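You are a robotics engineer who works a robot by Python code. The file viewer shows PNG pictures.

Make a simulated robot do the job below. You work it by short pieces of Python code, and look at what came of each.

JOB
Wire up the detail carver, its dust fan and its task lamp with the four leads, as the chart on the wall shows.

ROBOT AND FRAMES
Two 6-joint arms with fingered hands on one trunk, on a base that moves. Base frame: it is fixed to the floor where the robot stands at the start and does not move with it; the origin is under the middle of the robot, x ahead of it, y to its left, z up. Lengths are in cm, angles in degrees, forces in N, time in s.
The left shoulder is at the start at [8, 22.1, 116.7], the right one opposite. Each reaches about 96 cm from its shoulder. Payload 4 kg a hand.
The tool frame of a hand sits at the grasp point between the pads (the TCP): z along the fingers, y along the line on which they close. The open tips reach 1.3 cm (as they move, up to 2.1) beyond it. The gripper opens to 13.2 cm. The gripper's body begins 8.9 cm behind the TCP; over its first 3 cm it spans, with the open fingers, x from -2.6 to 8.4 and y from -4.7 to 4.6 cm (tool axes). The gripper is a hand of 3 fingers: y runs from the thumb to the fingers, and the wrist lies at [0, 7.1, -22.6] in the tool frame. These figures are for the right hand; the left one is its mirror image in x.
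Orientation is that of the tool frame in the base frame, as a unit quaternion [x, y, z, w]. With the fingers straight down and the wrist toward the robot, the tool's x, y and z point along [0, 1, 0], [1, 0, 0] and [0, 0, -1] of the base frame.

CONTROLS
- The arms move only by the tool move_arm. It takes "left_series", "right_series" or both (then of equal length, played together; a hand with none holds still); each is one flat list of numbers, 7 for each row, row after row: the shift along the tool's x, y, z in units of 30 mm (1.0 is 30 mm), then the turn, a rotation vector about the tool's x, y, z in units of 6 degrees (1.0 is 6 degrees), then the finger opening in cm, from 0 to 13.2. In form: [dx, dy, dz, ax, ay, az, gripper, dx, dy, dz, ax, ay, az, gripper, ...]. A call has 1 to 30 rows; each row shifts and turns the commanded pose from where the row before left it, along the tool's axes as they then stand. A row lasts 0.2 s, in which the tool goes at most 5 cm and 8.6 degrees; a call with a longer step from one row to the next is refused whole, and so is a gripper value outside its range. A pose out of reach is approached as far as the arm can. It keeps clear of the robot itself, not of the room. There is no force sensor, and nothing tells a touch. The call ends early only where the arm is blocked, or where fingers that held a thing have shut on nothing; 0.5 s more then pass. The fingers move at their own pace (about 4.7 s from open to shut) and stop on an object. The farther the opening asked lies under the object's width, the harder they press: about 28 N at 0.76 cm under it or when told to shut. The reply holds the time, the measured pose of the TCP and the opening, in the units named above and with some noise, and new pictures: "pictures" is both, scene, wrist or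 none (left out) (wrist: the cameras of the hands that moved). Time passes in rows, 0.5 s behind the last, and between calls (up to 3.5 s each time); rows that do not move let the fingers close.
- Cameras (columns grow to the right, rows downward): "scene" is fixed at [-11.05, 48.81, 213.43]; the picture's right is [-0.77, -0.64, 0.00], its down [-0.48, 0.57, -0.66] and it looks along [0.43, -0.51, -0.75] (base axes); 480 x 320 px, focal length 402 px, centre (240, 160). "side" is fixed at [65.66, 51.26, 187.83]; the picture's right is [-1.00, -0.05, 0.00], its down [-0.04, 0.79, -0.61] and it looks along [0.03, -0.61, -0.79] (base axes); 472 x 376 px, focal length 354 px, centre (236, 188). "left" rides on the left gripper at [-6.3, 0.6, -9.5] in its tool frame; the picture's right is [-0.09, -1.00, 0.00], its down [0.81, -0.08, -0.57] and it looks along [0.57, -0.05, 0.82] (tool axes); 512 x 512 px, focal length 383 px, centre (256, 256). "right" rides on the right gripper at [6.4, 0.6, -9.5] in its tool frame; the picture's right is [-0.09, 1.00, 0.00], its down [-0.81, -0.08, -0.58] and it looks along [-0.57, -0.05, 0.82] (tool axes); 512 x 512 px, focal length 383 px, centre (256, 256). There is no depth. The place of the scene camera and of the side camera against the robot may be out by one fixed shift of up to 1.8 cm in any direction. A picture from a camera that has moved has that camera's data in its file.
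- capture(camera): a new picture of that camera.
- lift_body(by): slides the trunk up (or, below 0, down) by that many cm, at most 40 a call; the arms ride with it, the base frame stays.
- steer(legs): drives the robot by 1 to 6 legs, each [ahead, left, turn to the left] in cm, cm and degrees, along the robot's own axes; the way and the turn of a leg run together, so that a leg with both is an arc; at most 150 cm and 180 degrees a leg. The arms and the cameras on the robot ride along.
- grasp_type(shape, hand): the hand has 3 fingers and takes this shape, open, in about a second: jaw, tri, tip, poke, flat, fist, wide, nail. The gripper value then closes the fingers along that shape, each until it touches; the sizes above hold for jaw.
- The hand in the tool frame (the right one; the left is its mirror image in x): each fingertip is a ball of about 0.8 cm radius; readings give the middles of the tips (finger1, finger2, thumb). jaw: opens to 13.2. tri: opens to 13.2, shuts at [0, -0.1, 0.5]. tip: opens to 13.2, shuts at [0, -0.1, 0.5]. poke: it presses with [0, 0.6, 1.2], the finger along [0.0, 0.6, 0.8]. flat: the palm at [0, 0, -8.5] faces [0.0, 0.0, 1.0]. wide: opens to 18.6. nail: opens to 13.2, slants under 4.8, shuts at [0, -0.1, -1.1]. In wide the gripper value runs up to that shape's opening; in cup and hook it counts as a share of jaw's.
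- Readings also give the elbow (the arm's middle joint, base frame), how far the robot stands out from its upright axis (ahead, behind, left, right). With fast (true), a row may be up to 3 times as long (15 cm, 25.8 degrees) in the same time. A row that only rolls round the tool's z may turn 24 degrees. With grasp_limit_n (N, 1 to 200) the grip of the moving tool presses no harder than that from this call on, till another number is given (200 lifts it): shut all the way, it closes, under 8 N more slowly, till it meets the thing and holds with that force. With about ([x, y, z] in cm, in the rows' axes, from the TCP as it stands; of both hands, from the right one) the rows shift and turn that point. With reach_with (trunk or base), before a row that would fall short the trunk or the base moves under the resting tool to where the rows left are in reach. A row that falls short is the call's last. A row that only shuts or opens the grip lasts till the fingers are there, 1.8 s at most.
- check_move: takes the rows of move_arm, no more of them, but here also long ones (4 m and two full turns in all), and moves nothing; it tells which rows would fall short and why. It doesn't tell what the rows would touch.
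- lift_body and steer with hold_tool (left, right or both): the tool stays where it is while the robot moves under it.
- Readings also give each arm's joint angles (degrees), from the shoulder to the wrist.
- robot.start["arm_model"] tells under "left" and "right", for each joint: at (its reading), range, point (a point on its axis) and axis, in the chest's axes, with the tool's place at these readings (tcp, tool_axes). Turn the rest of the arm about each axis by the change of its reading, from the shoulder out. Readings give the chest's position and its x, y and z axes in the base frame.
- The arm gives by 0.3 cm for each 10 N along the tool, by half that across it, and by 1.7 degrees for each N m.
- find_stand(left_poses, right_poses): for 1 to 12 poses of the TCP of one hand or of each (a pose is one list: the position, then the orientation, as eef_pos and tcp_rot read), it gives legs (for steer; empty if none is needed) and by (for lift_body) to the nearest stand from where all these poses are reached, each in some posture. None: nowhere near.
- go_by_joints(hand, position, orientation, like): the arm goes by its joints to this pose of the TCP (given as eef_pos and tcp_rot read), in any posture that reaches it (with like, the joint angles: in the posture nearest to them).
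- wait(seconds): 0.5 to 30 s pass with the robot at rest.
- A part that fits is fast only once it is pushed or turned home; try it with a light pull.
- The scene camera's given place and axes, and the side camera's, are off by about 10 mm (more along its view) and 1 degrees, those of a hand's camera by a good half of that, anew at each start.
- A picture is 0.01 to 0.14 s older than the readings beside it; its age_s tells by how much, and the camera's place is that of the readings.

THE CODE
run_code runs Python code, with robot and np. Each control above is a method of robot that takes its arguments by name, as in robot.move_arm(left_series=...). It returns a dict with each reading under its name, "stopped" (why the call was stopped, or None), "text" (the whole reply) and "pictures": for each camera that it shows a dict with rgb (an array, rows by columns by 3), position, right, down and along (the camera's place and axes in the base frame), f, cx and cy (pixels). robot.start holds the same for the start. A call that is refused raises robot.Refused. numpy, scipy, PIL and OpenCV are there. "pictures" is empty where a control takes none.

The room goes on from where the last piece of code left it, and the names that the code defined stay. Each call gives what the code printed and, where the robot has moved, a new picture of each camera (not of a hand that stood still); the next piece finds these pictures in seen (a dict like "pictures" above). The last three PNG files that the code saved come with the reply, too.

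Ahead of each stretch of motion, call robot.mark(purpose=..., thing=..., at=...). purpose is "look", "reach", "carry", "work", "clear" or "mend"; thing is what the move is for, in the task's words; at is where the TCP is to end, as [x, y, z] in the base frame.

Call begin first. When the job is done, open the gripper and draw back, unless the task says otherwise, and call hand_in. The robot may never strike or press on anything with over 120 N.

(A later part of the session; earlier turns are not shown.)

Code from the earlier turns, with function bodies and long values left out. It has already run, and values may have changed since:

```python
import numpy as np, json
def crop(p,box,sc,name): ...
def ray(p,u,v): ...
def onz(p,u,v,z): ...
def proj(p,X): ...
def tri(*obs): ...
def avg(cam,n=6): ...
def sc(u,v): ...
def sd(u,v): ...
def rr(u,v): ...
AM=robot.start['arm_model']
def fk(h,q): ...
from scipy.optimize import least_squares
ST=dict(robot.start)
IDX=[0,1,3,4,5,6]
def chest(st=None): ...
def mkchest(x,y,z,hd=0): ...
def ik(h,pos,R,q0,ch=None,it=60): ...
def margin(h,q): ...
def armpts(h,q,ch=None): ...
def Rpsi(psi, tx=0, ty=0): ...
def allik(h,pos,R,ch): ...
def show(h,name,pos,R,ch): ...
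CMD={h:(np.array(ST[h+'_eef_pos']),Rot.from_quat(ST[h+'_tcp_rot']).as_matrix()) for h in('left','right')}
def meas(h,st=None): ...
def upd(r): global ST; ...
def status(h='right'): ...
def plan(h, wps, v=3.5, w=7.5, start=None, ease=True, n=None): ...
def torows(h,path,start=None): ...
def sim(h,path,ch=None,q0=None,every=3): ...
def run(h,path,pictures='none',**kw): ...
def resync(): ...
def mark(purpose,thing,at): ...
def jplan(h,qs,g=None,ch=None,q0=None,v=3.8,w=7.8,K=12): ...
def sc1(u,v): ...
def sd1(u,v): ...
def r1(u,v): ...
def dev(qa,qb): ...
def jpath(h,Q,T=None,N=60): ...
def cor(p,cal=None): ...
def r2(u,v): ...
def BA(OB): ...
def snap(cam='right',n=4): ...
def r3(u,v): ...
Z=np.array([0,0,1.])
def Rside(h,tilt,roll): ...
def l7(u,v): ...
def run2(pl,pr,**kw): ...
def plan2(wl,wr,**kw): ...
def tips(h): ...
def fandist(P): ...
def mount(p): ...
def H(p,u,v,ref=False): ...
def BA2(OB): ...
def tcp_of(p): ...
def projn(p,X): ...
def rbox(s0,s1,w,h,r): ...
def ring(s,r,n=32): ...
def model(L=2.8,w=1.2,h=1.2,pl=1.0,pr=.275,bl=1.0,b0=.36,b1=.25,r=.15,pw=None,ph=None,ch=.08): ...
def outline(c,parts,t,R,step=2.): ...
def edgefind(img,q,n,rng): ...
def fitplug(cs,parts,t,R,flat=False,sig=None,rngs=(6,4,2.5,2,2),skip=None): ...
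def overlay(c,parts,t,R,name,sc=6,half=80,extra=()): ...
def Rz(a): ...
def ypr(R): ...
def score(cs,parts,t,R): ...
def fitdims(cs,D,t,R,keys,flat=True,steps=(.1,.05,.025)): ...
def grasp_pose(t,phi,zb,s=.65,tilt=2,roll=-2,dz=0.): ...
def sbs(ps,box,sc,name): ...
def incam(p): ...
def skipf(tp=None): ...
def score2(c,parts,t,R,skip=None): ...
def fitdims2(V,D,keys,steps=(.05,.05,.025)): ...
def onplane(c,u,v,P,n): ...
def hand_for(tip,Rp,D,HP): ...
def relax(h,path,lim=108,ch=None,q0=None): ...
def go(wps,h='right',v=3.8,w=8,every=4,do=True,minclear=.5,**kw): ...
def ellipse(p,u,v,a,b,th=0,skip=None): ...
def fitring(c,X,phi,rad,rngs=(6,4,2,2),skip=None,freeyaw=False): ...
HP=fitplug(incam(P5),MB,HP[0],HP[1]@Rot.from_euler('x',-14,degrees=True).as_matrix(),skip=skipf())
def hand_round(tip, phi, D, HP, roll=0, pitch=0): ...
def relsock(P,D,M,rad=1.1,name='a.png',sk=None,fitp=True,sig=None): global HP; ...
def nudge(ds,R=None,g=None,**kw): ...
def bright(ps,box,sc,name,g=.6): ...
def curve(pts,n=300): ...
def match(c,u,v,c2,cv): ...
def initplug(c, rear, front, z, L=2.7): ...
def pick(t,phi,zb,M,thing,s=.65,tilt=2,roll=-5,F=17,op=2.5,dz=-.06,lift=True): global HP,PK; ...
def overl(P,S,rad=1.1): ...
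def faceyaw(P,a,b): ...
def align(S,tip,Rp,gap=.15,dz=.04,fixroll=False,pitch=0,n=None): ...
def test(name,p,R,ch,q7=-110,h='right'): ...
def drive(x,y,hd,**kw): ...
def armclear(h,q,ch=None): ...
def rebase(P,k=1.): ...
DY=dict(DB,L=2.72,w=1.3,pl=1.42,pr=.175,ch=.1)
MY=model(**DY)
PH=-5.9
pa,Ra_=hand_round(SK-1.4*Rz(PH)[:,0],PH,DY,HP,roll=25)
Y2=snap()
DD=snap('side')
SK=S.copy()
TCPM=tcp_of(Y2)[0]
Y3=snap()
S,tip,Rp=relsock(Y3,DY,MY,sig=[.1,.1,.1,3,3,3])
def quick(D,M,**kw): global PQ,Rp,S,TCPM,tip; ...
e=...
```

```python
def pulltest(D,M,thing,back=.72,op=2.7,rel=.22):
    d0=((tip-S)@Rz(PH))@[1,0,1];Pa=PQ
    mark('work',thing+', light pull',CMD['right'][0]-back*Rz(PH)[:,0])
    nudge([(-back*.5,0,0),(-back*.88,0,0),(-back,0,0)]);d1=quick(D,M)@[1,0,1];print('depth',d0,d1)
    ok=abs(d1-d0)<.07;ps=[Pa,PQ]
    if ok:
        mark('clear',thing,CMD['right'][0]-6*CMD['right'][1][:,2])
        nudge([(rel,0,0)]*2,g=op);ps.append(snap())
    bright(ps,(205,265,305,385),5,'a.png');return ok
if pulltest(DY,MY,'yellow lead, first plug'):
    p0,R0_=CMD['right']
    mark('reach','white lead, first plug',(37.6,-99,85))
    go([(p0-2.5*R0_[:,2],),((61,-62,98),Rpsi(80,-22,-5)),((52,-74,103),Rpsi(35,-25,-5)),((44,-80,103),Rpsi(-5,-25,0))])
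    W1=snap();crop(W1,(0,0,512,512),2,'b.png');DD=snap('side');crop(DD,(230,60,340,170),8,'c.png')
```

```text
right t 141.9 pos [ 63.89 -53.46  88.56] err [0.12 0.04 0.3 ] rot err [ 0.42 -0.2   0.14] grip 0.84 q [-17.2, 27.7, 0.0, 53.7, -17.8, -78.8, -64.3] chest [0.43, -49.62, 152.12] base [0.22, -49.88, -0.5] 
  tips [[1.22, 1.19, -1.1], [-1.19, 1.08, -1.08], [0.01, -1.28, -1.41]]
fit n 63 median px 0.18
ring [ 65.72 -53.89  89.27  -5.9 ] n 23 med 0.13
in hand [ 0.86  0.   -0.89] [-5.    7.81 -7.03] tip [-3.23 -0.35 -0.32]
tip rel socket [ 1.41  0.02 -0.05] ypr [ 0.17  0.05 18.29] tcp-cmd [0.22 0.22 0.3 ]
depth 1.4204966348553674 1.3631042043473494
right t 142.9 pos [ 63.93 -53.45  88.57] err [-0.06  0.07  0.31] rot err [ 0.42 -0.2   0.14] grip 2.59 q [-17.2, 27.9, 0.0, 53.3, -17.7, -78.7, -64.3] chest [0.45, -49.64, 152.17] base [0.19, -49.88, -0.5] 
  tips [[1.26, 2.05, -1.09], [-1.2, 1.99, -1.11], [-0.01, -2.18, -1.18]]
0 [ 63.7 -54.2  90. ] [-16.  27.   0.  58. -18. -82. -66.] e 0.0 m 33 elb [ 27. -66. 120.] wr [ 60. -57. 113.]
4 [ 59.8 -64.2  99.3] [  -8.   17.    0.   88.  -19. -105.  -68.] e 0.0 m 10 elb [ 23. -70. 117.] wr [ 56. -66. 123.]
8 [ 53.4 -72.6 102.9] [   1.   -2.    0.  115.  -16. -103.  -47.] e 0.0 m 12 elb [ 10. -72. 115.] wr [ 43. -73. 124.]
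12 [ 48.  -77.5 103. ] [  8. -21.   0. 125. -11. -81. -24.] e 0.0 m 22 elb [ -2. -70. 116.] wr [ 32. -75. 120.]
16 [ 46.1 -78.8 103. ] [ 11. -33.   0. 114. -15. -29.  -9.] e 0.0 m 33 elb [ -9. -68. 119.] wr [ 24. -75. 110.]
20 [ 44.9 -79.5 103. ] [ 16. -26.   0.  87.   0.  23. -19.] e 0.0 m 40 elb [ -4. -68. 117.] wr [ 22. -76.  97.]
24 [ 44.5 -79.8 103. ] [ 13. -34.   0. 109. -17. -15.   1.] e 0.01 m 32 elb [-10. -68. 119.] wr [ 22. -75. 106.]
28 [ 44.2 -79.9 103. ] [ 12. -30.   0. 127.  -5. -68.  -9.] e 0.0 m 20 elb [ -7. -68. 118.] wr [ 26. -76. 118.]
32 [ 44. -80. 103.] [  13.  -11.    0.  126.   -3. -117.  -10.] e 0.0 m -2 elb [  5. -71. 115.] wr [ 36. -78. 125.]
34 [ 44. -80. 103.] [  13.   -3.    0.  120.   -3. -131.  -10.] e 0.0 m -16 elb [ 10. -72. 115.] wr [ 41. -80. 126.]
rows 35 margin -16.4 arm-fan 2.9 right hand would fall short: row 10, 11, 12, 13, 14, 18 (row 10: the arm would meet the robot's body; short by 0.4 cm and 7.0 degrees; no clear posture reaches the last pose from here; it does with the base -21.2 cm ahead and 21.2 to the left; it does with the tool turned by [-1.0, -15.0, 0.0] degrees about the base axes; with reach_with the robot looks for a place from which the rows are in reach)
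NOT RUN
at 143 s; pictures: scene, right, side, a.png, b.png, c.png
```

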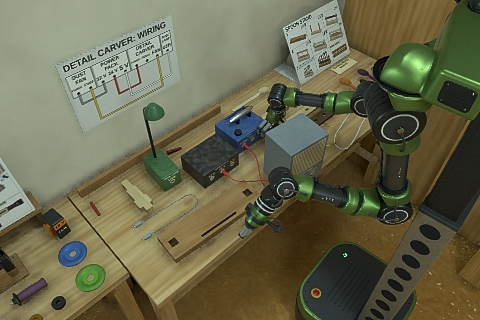

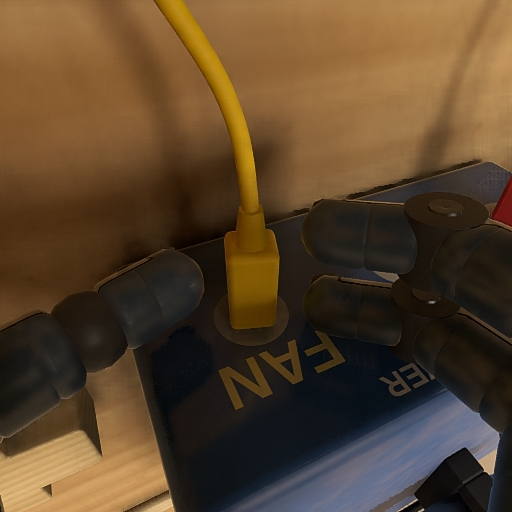

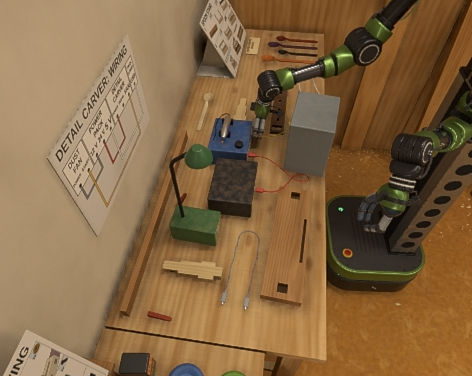

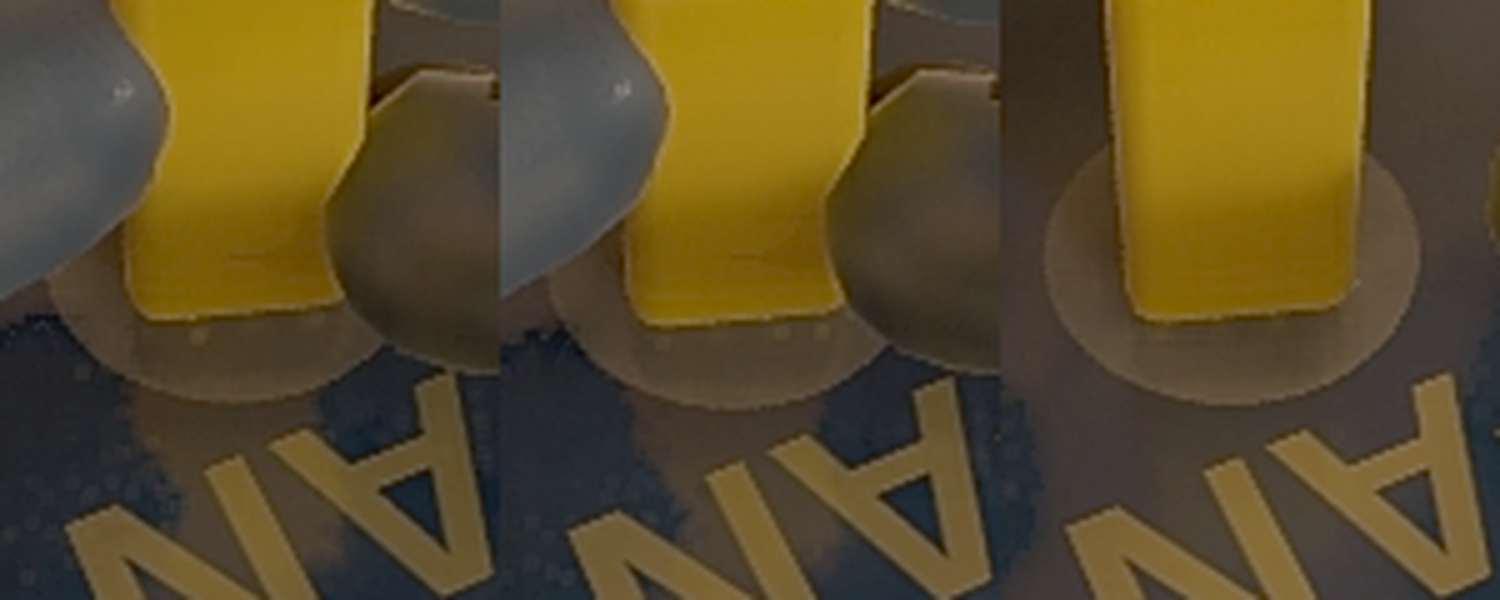

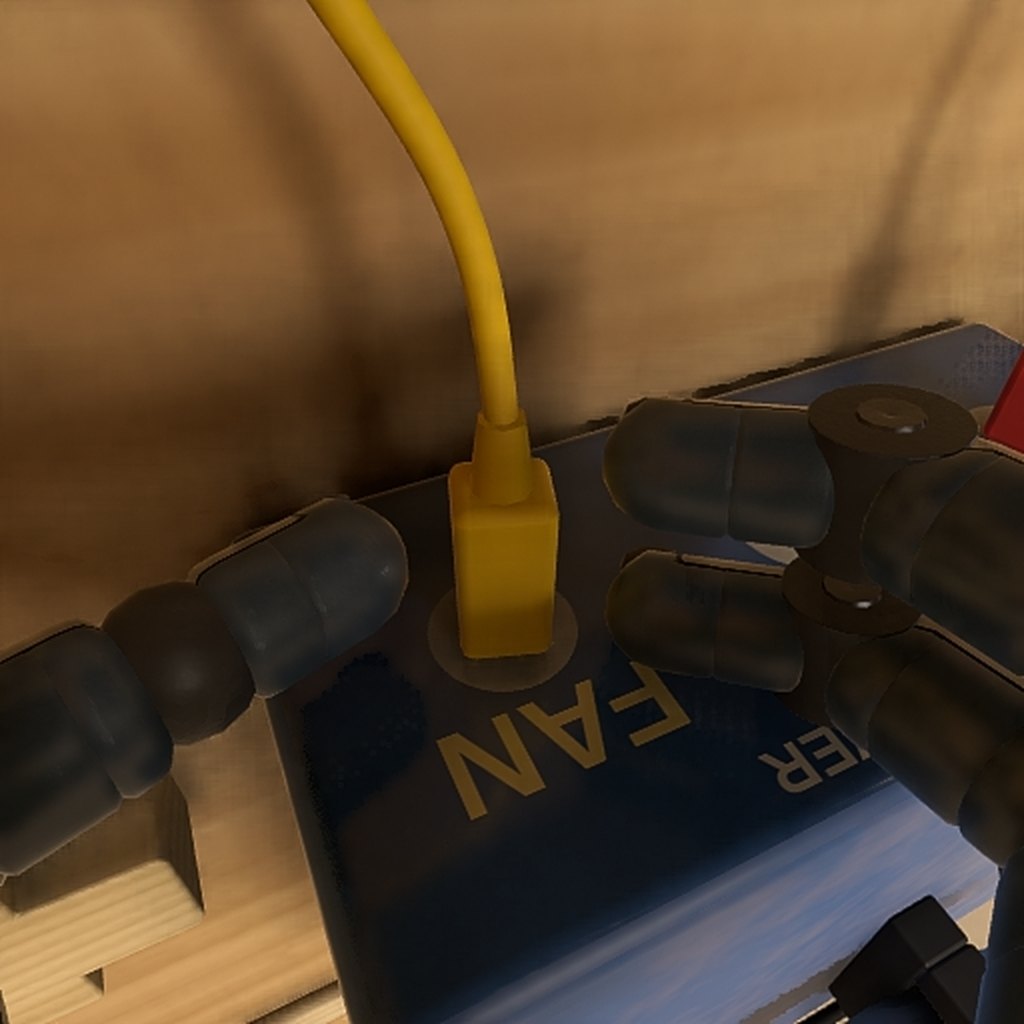

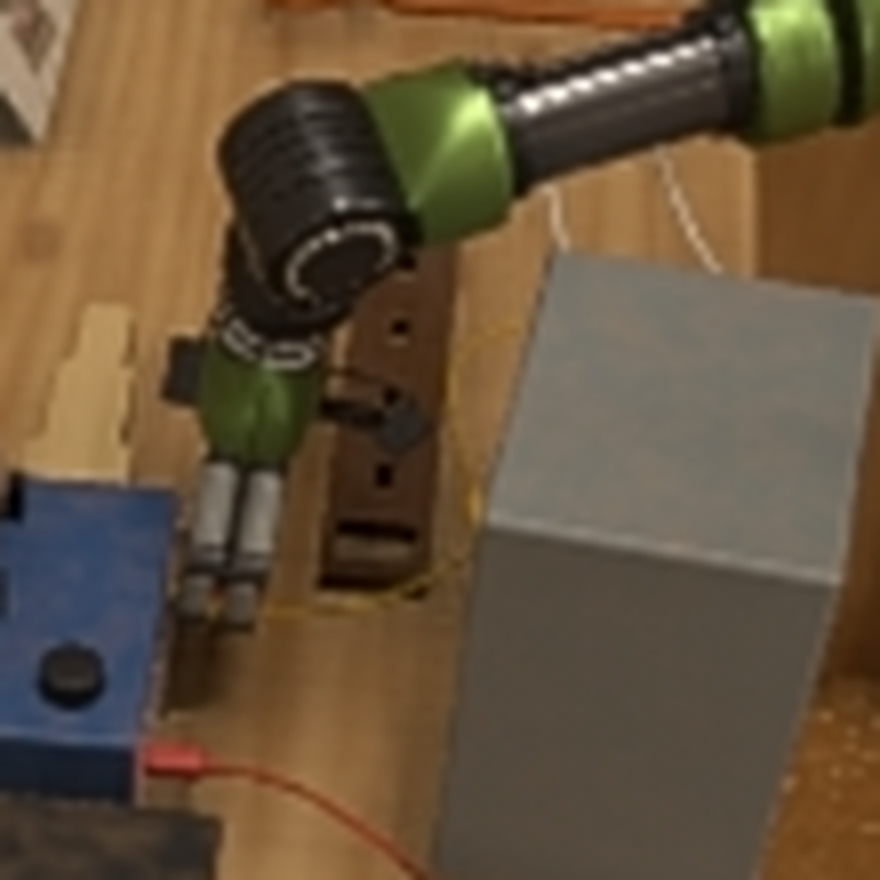

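```python
p0,R0_=CMD['right']
mark('reach','white lead, first plug',(37.6,-99,85))
go([(p0-2.5*R0_[:,2],),((60,-65,97),Rpsi(88,-18,-5)),((41,-84,99),Rpsi(70,-3,0))])
W1=snap();crop(W1,(0,0,512,512),2,'b.png');DD=snap('side');crop(DD,(230,60,340,170),8,'c.png')
```

```text
0 [ 63.7 -54.2  89.9] [-16.  27.   0.  57. -18. -82. -66.] e 0.0 m 33 elb [ 28. -66. 120.] wr [ 60. -57. 113.]
4 [ 59.8 -65.3  97.1] [  -8.   19.    0.   81.  -23. -100.  -82.] e 0.0 m 15 elb [ 24. -70. 118.] wr [ 58. -65. 121.]
8 [ 51.1 -76.3  98.6] [   1.    8.    0.   99.  -32. -108.  -89.] e 0.0 m 7 elb [ 17. -72. 116.] wr [ 51. -73. 122.]
12 [ 41.3 -83.8  99. ] [  10.   -4.    0.  113.  -39. -107.  -94.] e 0.0 m 8 elb [  9. -72. 115.] wr [ 42. -78. 122.]
13 [ 41. -84.  99.] [  11.   -3.    0.  111.  -39. -110.  -94.] e 0.0 m 5 elb [ 10. -72. 115.] wr [ 43. -78. 122.]
rows 14 margin 4.7 arm-fan 2.8 every row is in reach
right t 146.4 pos [ 40.85 -84.02  98.99] err [-0.15 -0.02 -0.01] rot err [ 0.2  -0.32 -0.06] grip 2.62 q [10.6, -3.2, 0.0, 112.0, -39.0, -110.3, -94.3] chest [0.3, -49.76, 152.16] base [0.2, -49.88, -0.5] 
  tips [[1.26, 2.05, -1.09], [-1.24, 2.14, -1.12], [0.03, -2.36, -1.16]]
at 146 s; pictures: scene, right, side, b.png, c.png
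```

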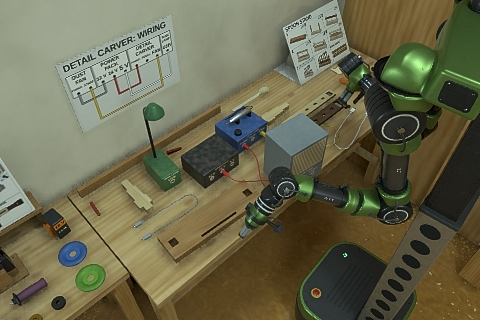

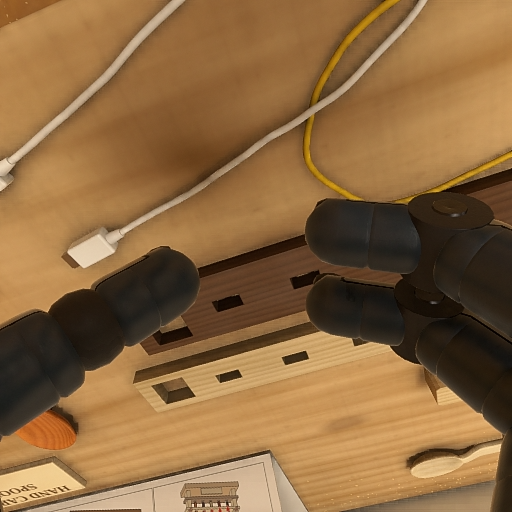

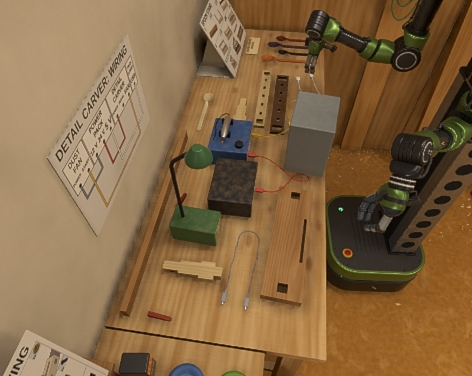

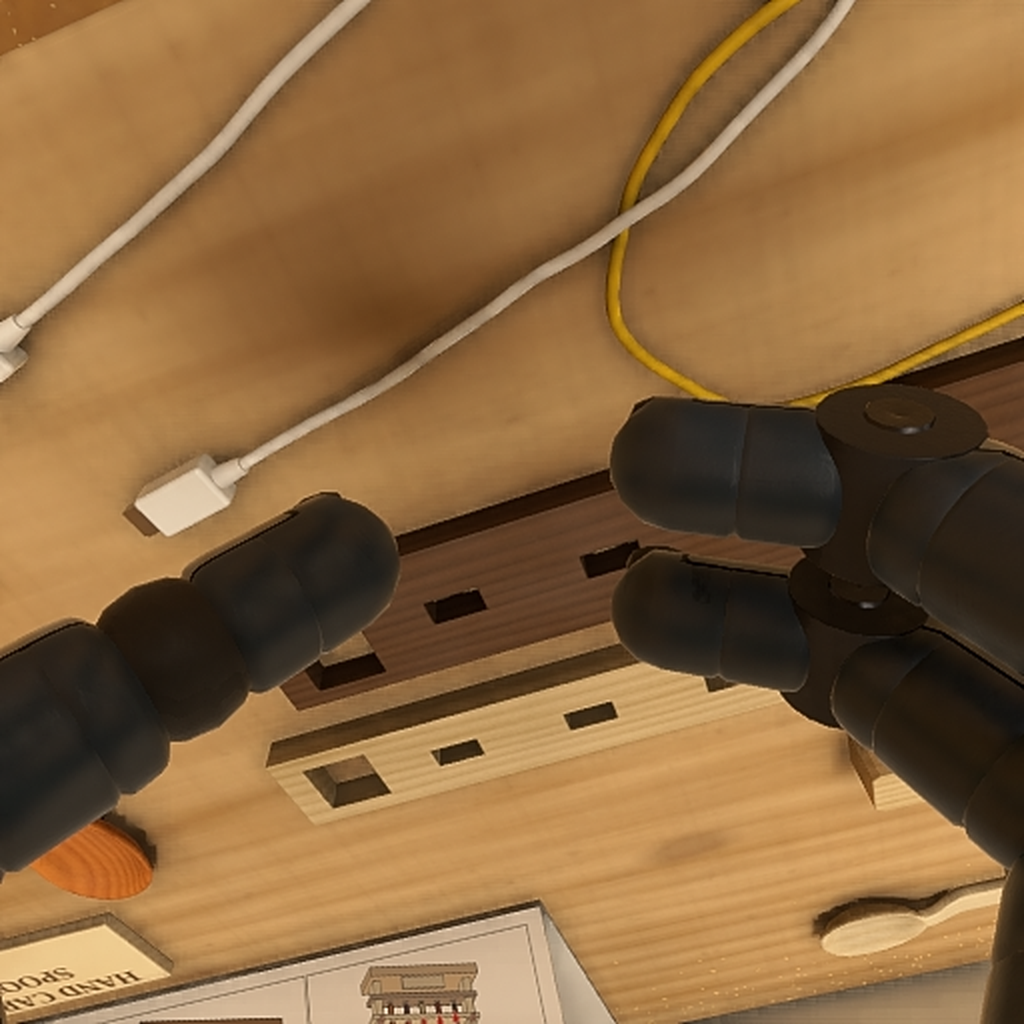

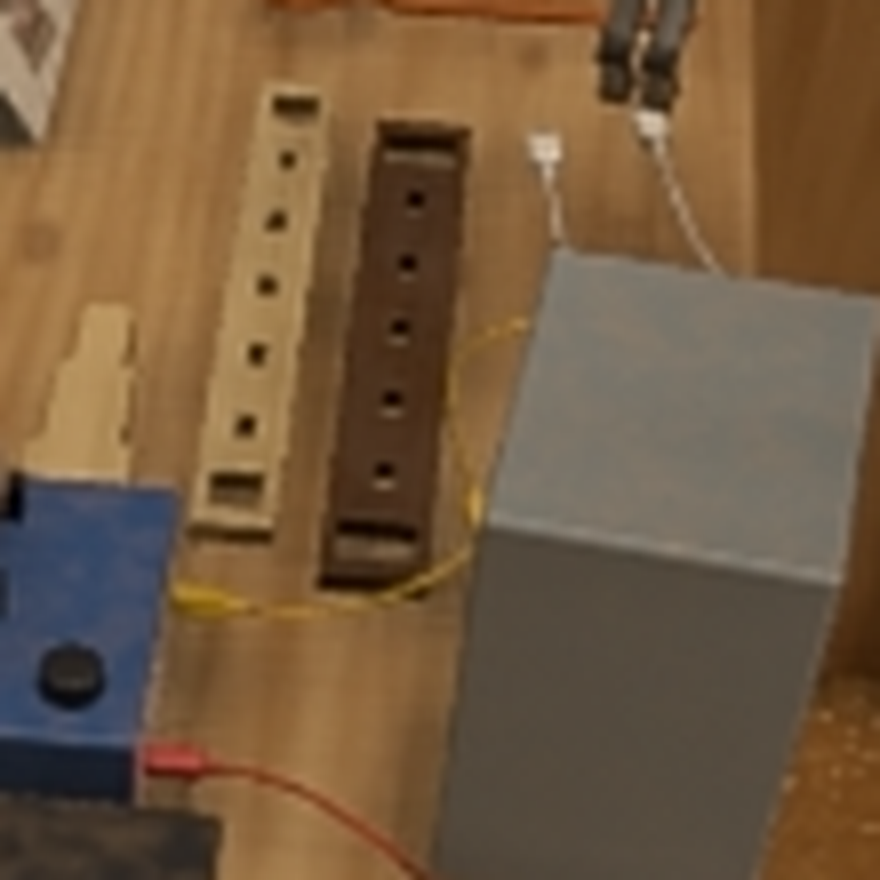

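```python
c=cor(W1)
for uv in[(133,500),(193,466),(230,502),(167,537),(243,466)]: print(onz(c,uv[0]/2,uv[1]/2,85.85))
print(onz(c,9,162,85.4),onz(c,60,118,85.3))
crop(W1,(45,205,145,285),9,'a.png')
for z in(152.2,158):
    for x in (0,-4):
        print(z,x);ch=mkchest(x,-50,z,0)
        for ps in(0,10): test('w2',(37.6,-99.3,84.8),Rpsi(ps,-3),ch,-60);test('w2up',(37.6,-99.3,89),Rpsi(ps,-8),ch,-60)
```

```text
[ 43.35 -98.11  85.85]
[ 43.17 -95.53  85.85]
[ 44.86 -95.33  85.85]
[ 45.08 -98.11  85.85]
[ 43.89 -94.1   85.85]
[ 37.16 -97.25  85.4 ] [ 36.45 -92.97  85.3 ]
152.2 0
   w2 [  38.   12.    0.   70.  -23. -111.  -40.] e 0.0 m 4 fan 25.5
   w2up [  39.    8.    0.   83.  -22. -115.  -44.] e 0.0 m 0 fan 25.6
   w2 [  37.   10.    0.   72.  -27. -108.  -49.] e 0.0 m 7 fan 25.2
   w2up [  39.    7.    0.   84.  -25. -112.  -54.] e 0.0 m 3 fan 25.4
152.2 -4
   w2 [  35.   18.    0.   62.  -21. -110.  -37.] e 0.0 m 5 fan 27.3
   w2up [  36.   13.    0.   76.  -20. -115.  -40.] e 0.0 m 0 fan 27.4
   w2 [  34.   16.    0.   64.  -26. -107.  -45.] e 0.0 m 8 fan 26.9
   w2up [  35.   12.    0.   77.  -24. -111.  -50.] e 0.0 m 4 fan 27.2
158 0
   w2 [  38.   16.    0.   54.  -22. -100.  -36.] e 0.0 m 15 fan 27.6
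   w2up [  39.    9.    0.   71.  -20. -105.  -40.] e 0.0 m 10 fan 27.2
   w2 [ 37.  14.   0.  56. -26. -97. -44.] e 0.0 m 18 fan 27.0
   w2up [  39.    9.    0.   72.  -24. -102.  -49.] e 0.0 m 13 fan 26.9
158 -4
   w2 [ 35.  23.   0.  43. -20. -97. -32.] e 0.0 m 18 fan 29.5
   w2up [  36.   15.    0.   63.  -19. -105.  -37.] e 0.0 m 10 fan 28.9
   w2 [ 34.  21.   0.  46. -25. -95. -40.] e 0.0 m 20 fan 28.8
   w2up [  35.   14.    0.   64.  -23. -102.  -46.] e 0.0 m 13 fan 28.6
at 146 s; pictures: a.png
```

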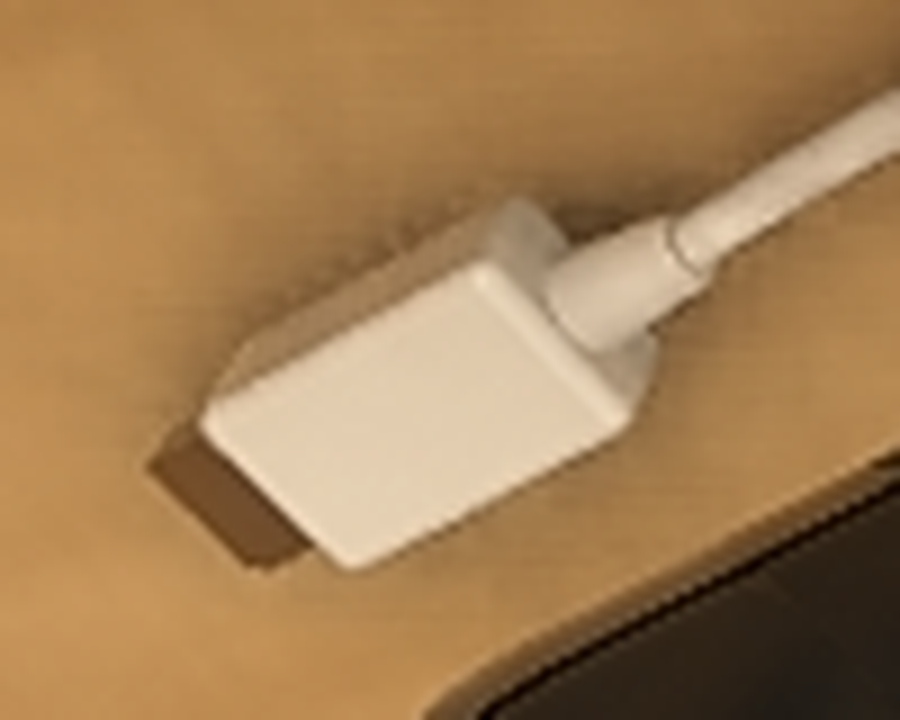

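```python
DU=dict(L=2.72,w=1.75,h=1.1,pl=1.2,pw=1.2,ph=.45,bl=1.02,b0=.41,b1=.28,r=.16)
V=[(cor(W1),np.array([44.05,-95.5,85.55]),Rz(-85.5),True,None)]
DU,V=fitdims2(V,DU,['w','h','pl','pw','ph'],steps=(.05,.05,.025));MU=model(**DU);overlay(V[0][0],MU,*V[0][1:3],'c.png',sc=9,half=50)
pg,Rg=grasp_pose([37.35,-98.25,85.55],-80.5,85,.75,2,-3)
mark('reach','white lead, first plug',pg)
upd(robot.lift_body(by=5));resync()
go([(pg+[1,3,7],Rpsi(25,-6)),(pg+3.2*Z,Rg,3.1)])
W2_=snap();rebase(W2_,.7)
t,R=fitplug(cor(W2_),MU,[37.35,-98.25,85.55],Rz(-80.5),flat=True,rngs=(14,10,6,4,2.5,2),skip=skipf());print(t,ypr(R));overlay(cor(W2_),MU,t,R,'a.png')
```

```text
{'L': 2.72, 'w': 1.8, 'h': 1.125, 'pl': 1.1, 'pw': 1.275, 'ph': 0.45, 'bl': 1.02, 'b0': 0.41, 'b1': 0.28, 'r': 0.16} 0.7963398979730474
[ 44.52 -96.    84.3 ] [-86.43   0.    -0.  ]
0 [ 40.7 -85.3 102.8] [  13.   -3.    0.  110.  -38. -109.  -91.] e 0.0 m 6 elb [ 10. -72. 120.] wr [ 43. -80. 126.]
4 [ 39.2 -93.6  94.5] [  28.    3.    0.   90.  -32. -106.  -69.] e 0.0 m 9 elb [ 13. -74. 120.] wr [ 43. -91. 118.]
8 [ 37.6 -99.   87.9] [  36.   11.    0.   68.  -27. -104.  -45.] e 0.0 m 11 elb [ 17. -78. 121.] wr [ 43. -97. 111.]
rows 9 margin 6.1 arm-fan 21.3 every row is in reach
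right t 149.8 pos [ 37.75 -99.01  88.03] err [0.16 0.   0.08] rot err [-0.05  0.07  0.29] grip 3.0 q [35.3, 10.2, 0.0, 69.3, -27.6, -104.5, -45.7] chest [0.29, -49.76, 157.11] base [0.2, -49.88, -0.5] 
  tips [[1.27, 2.33, -1.06], [-1.15, 2.31, -1.08], [-0.05, -2.61, -1.08]]
fit n 132 median px 0.14
[ 37.34 -98.38  85.17] [-81.33   0.     0.  ]
at 150 s; pictures: scene, right, left, side, c.png, a.png
```

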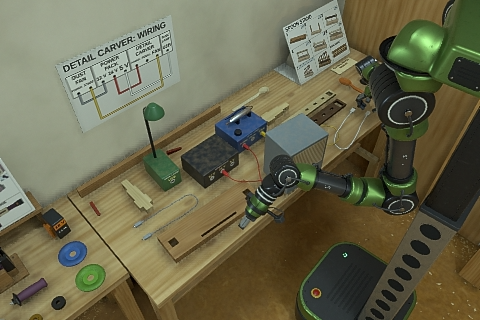

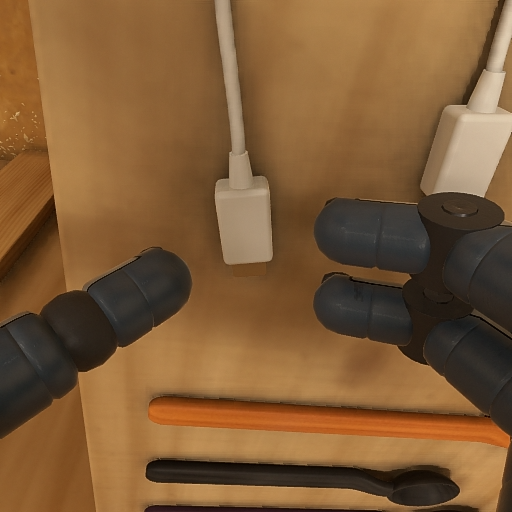

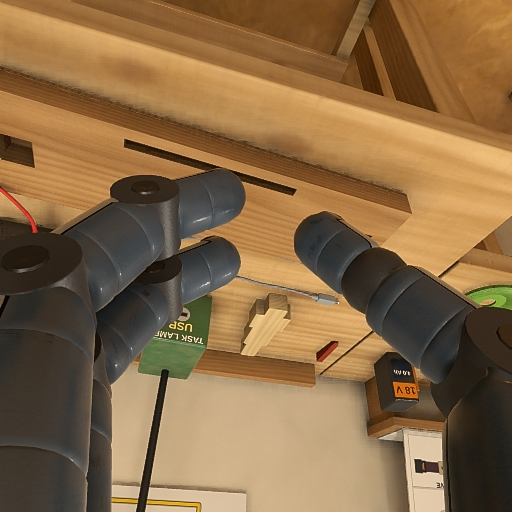

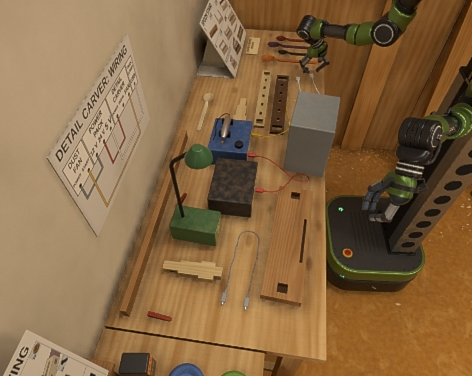

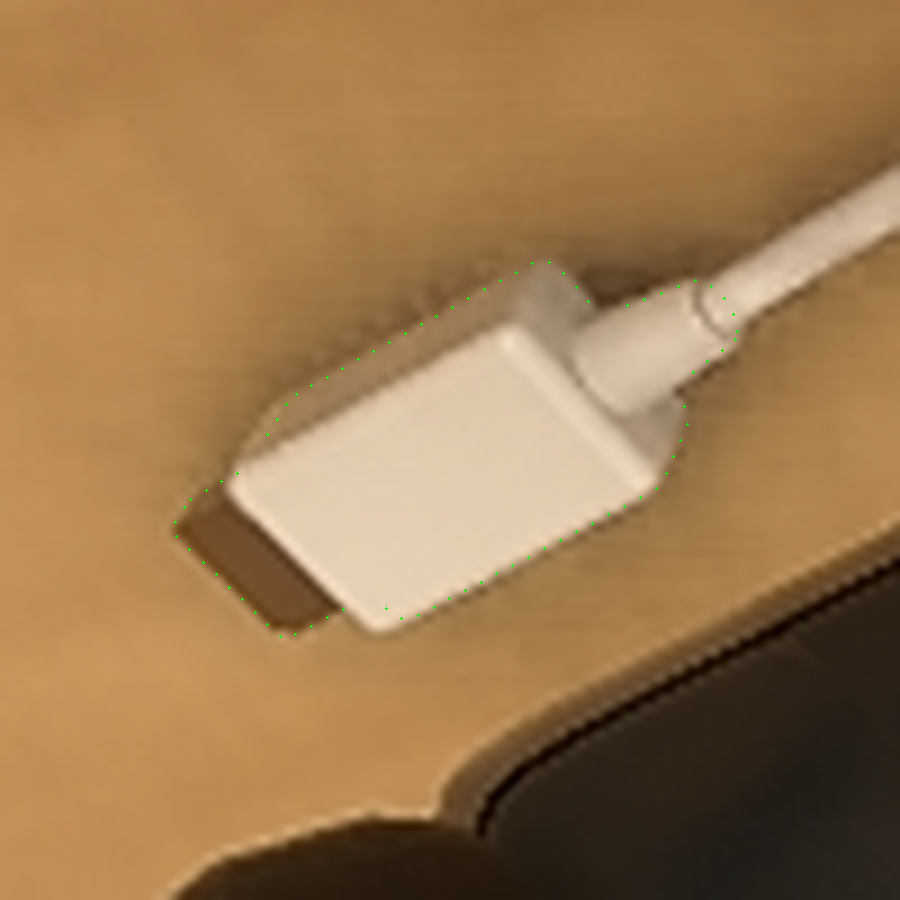

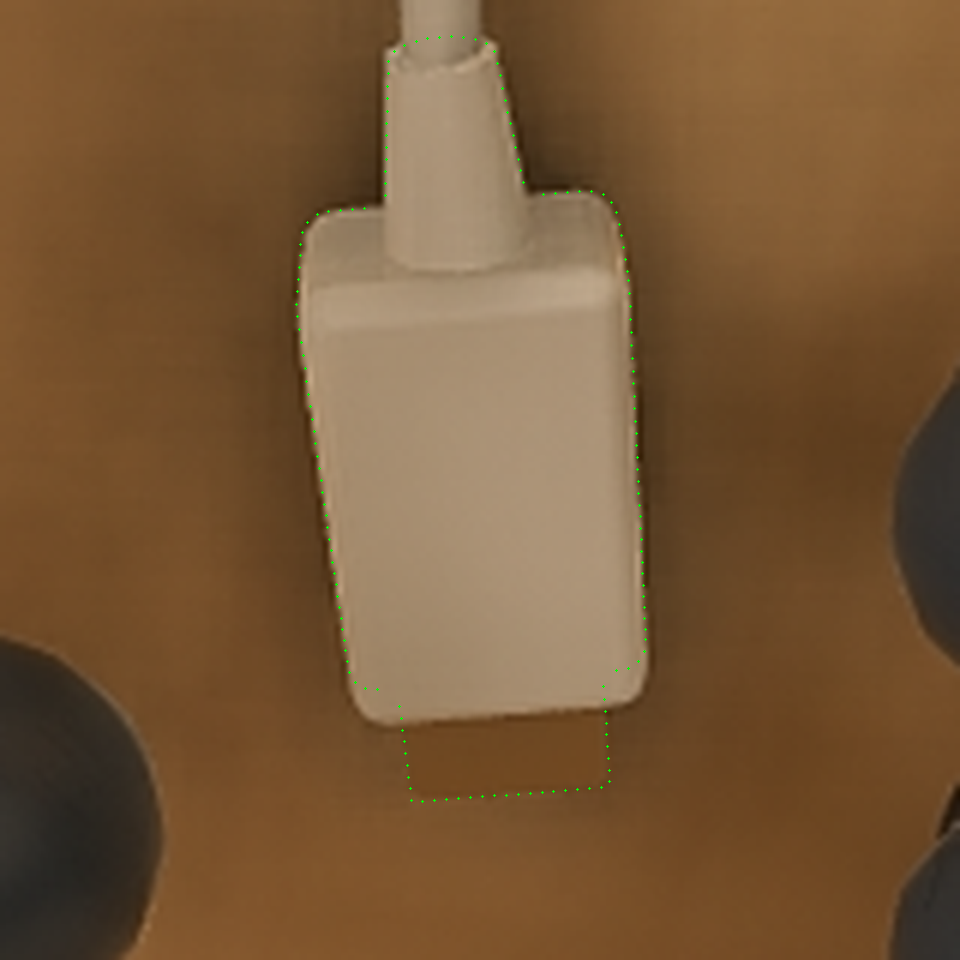

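```python
DU.update(L=2.85,w=1.74,h=1.1,pl=.85,pw=1.21,ph=.45,b0=.4)
V=[(cor(W1),V[0][1],V[0][2],True,None),(cor(W2_),np.array([37.34,-98.2,85.5]),Rz(-81.3),True,None)]
DU,V=fitdims2(V,DU,['L','h','pl','bl','b0','b1','r'],steps=(.05,.025));MU=model(**DU);overlay(V[0][0],MU,*V[0][1:3],'c.png',sc=7,half=50);overlay(V[1][0],MU,*V[1][1:3],'b.png',sc=5)
t=V[1][1];o=cor(W2_)['position'];t=o+(t-o)*(o[2]-85.55)/(o[2]-t[2]);print(t)
pick(t,-81.3,84.95,MU,'white lead, first plug',s=.9,tilt=2,roll=-3.5,dz=-.1,op=3.0,F=16)
```

```text
{'L': 2.85, 'w': 1.74, 'h': 1.175, 'pl': 0.85, 'pw': 1.21, 'ph': 0.45, 'bl': 1.045, 'b0': 0.4, 'b1': 0.28, 'r': 0.18} 1.2344444212890158
[ 44.28 -95.65  84.91] [-86.43   0.    -0.  ]
[ 37.33 -98.23  85.51] [-81.26   0.     0.  ]
[ 37.33 -98.21  85.55]
right t 153.8 pos [ 37.5  -99.25  87.8 ] err [-0.09 -0.13 -0.08] rot err [-0.28 -0.19 -0.05] grip 1.55 q [35.9, 10.1, 0.0, 69.3, -27.0, -104.1, -44.9] chest [0.29, -49.77, 157.11] base [0.2, -49.88, -0.5] 
  tips [[1.21, 1.38, -1.02], [-1.23, 1.39, -1.08], [0.04, -1.53, -1.4]]
fit n 108 median px 0.13
[ 1.07 -0.05 -0.86] [-0.3   2.82 -5.53]
at 154 s; pictures: scene, right, side, c.png, b.png, a.png
```

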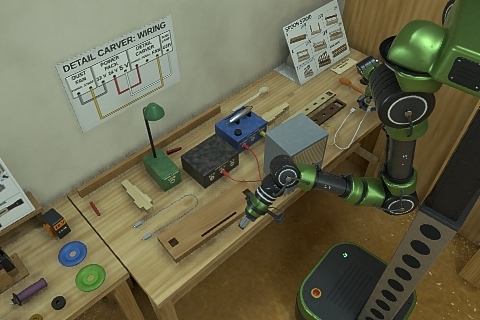

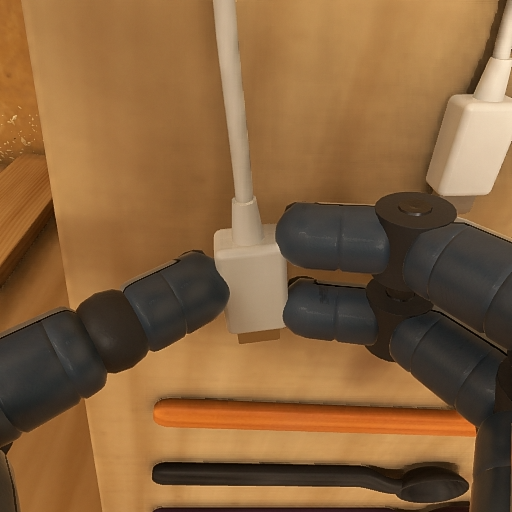

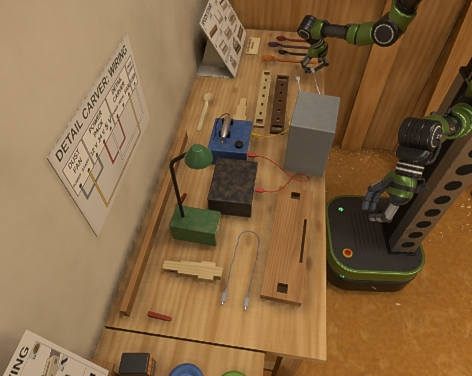

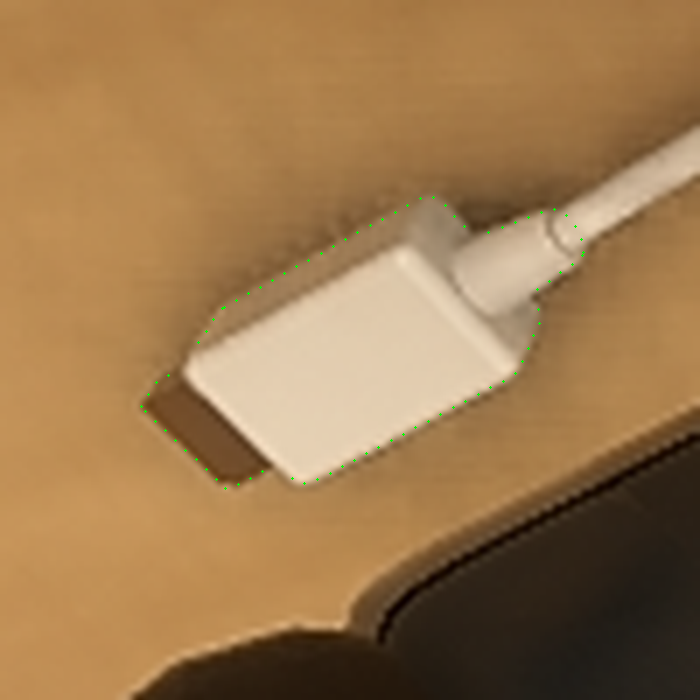

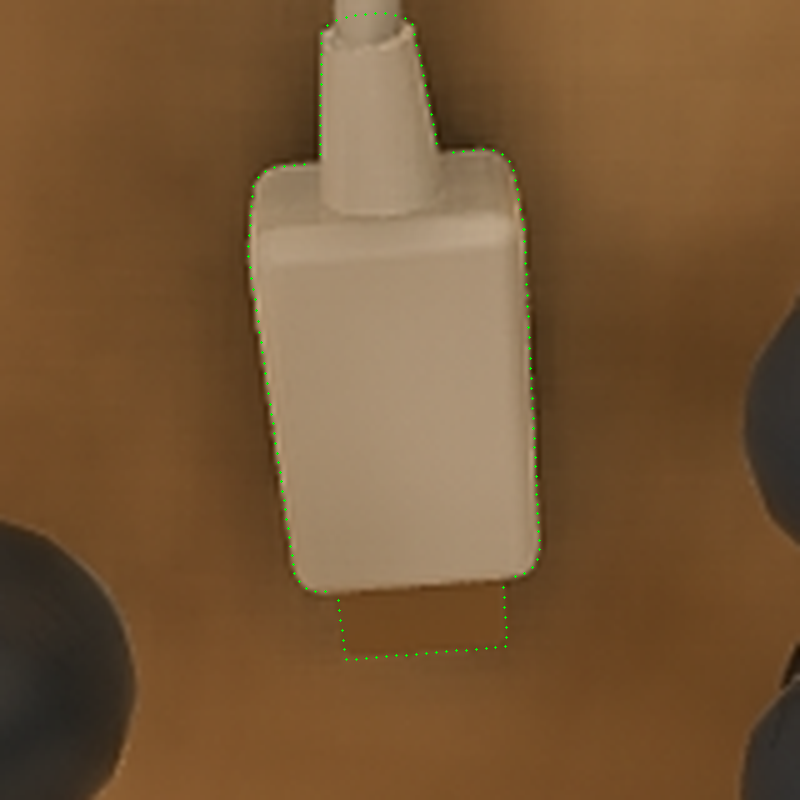

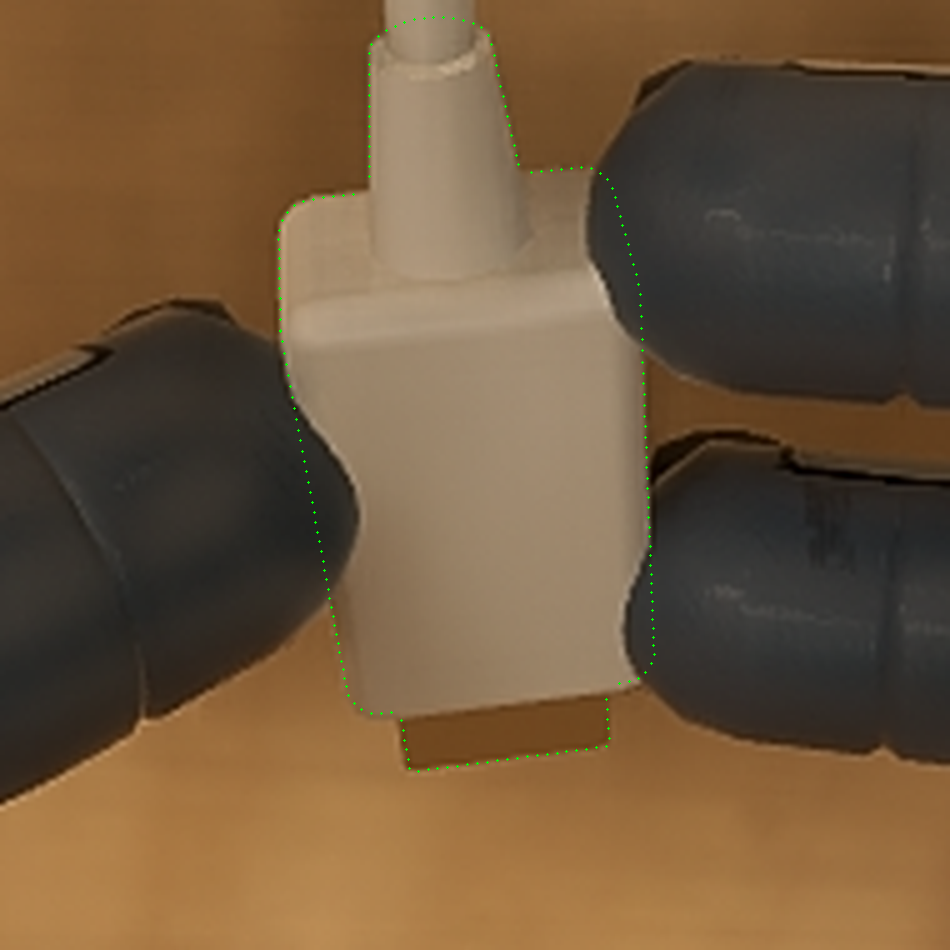

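```python
mark('carry','white lead, out of the yellow loop',(37,-64,147))
ok=go([((37.5,-92,98),Rpsi(40,-12,-12)),((37,-74,110),Rpsi(80,-10,-32)),((37,-58,122),Rpsi(110,-5,-45)),((38,-57,129),Rpsi(110,-5,-52))],v=3.5)
def views(b1=(215,20,365,170),b2=(270,50,410,190)):
    global DD,SS
    DD=snap('side');SS=snap('scene');crop(DD,b1,900/(b1[2]-b1[0]),'b.png');crop(SS,b2,900/(b2[2]-b2[0]),'c.png')
views()
```

```text
0 [ 37.6 -98.5  89.2] [  35.    8.    0.   75.  -28. -104.  -48.] e 0.0 m 11 elb [ 15. -77. 120.] wr [ 42. -96. 112.]
4 [ 37.5 -91.6  98.4] [ 27. -10.   0. 109. -30. -99. -68.] e 0.0 m 16 elb [  5. -71. 120.] wr [ 36. -86. 121.]
8 [ 37.1 -80.7 105.8] [  7. -25.   0. 131. -34. -94. -67.] e 0.0 m 16 elb [ -4. -70. 121.] wr [ 29. -74. 127.]
12 [ 37.  -68.8 113.1] [-25. -30.   0. 142. -43. -97. -59.] e 0.0 m 5 elb [ -6. -78. 123.] wr [ 24. -64. 132.]
16 [ 37.  -58.3 121.1] [ -48.  -24.    0.  149.  -53. -102.  -64.] e 0.0 m -2 elb [  0. -80. 121.] wr [ 20. -58. 138.]
19 [ 38. -57. 129.] [ -52.  -16.    0.  155.  -59. -105.  -71.] e 0.0 m -8 elb [  4. -77. 120.] wr [ 19. -58. 143.]
rows 20 margin -8.5 arm-fan 10.5 right hand would fall short: row 17, 18, 19, 20 (row 17: joint 3 at its end (1 is at the shoulder); short by 2.0 cm and 4.0 degrees; no clear posture reaches the last pose from here; it does with the base -10.0 cm ahead and 0.0 to the left; it does with the tool turned by [10.0, -28.0, -3.0] degrees about the base axes; with reach_with the robot looks for a place from which the rows are in reach)
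NOT RUN
at 154 s; pictures: scene, side, b.png, c.png
```

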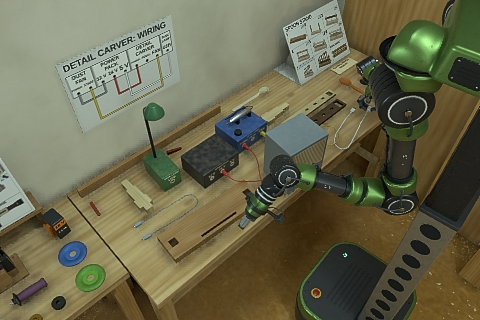

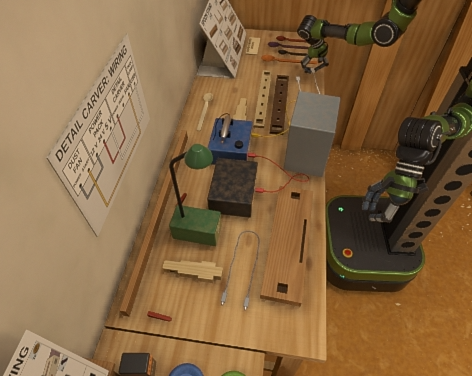

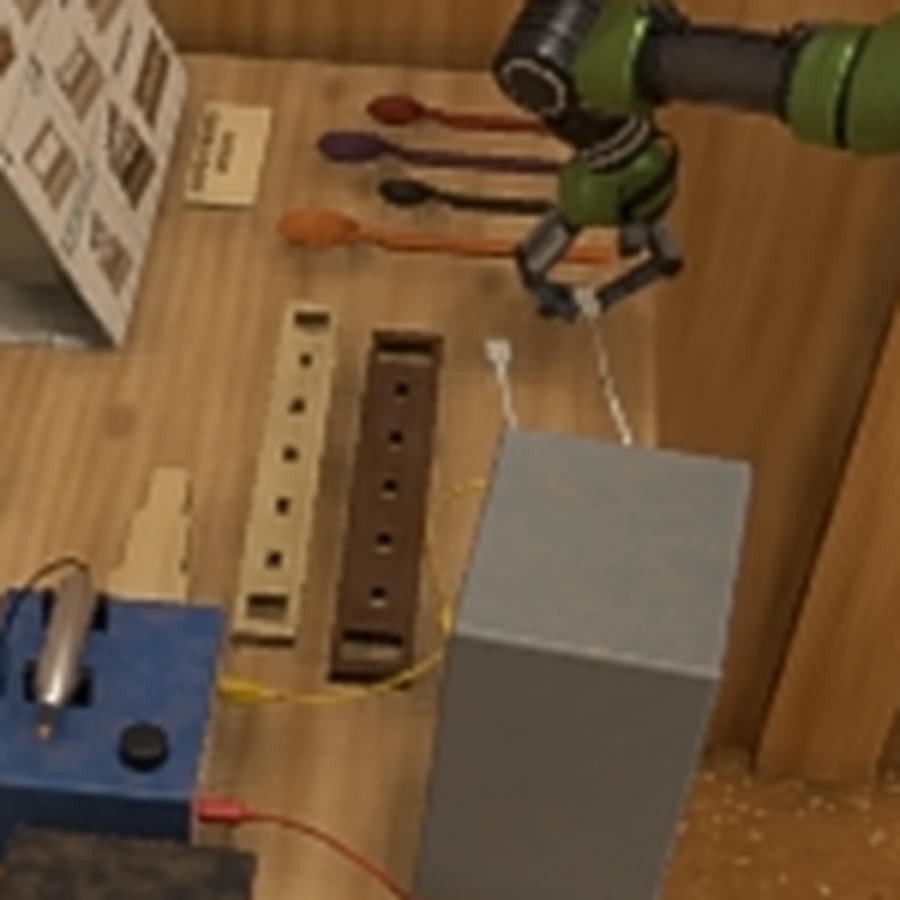

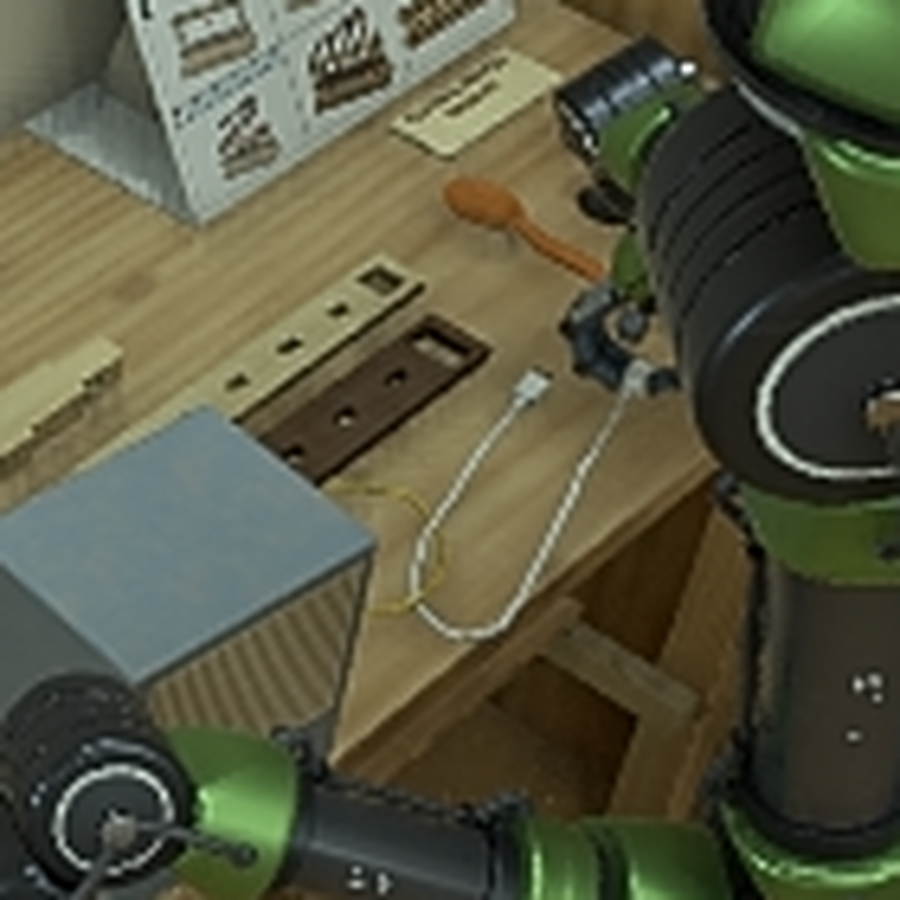

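```python
def freeik(pos,q0,tail=None,ch=None,h='right',mg=8,wt=25):
    c,C=ch or chest();r=np.array(AM[h]['range'])[IDX];q0=np.array(q0,float)
    def full(x): q=np.zeros(7);q[IDX]=x;return q
    def f(x):
        p,T,_,_=fk(h,full(x));e=[(C@p+c-pos)*5,(x-q0[IDX])*.12]
        if tail is not None: e.append((C@T[:,0]-np.array(tail)/np.linalg.norm(tail))*wt)
        return np.concatenate(e)
    s=least_squares(f,np.clip(q0[IDX],r[:,0]+mg+.1,r[:,1]-mg-.1),bounds=(r[:,0]+mg,r[:,1]-mg));q=full(s.x);p,T,_,_=fk(h,q)
    print((C@p+c).round(1),q.round(),'x',(C@T)[:,0],'z',(C@T)[:,2]);return q,C@p+c,C@T
q=np.array(ST['right_joint angles']);wl=[]
q,_=ik('right',(38,-76,110),Rpsi(80,-10,-30),q)
for p,tl_ in[((40,-58,121),(-.5,-.5,-.7)),((41,-55,127),(-.3,-.5,-.8)),((44,-60,137),(-.2,-.4,-.9)),((45,-66,146),(-.1,-.2,-1)),((47,-68,150),(-.1,-.2,-1))]:
    q,p,R=freeik(p,q,tl_);wl.append((p,R))
```

```text
[ 40.1 -57.9 120.9] [   2.  -10.    0.  139.   22.  -95. -123.] x [-0.58 -0.5  -0.64] z [ 0.01  0.78 -0.62]
[ 41. -55. 127.] [   3.   -4.    0.  139.   38.  -93. -130.] x [-0.32 -0.51 -0.8 ] z [-0.07  0.85 -0.52]
[ 44. -60. 137.] [  15.    8.    0.  139.   54.  -98. -126.] x [-0.2 -0.4 -0.9] z [-0.02  0.92 -0.4 ]
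[ 45. -66. 146.] [  28.   16.    0.  139.   69.  -94. -119.] x [-0.1  -0.2  -0.97] z [ 0.1   0.97 -0.21]
[ 47. -68. 150.] [  30.   22.    0.  138.   67.  -94. -113.] x [-0.09 -0.19 -0.98] z [ 0.17  0.96 -0.2 ]
at 154 s; pictures: none, as the robot has not moved
```

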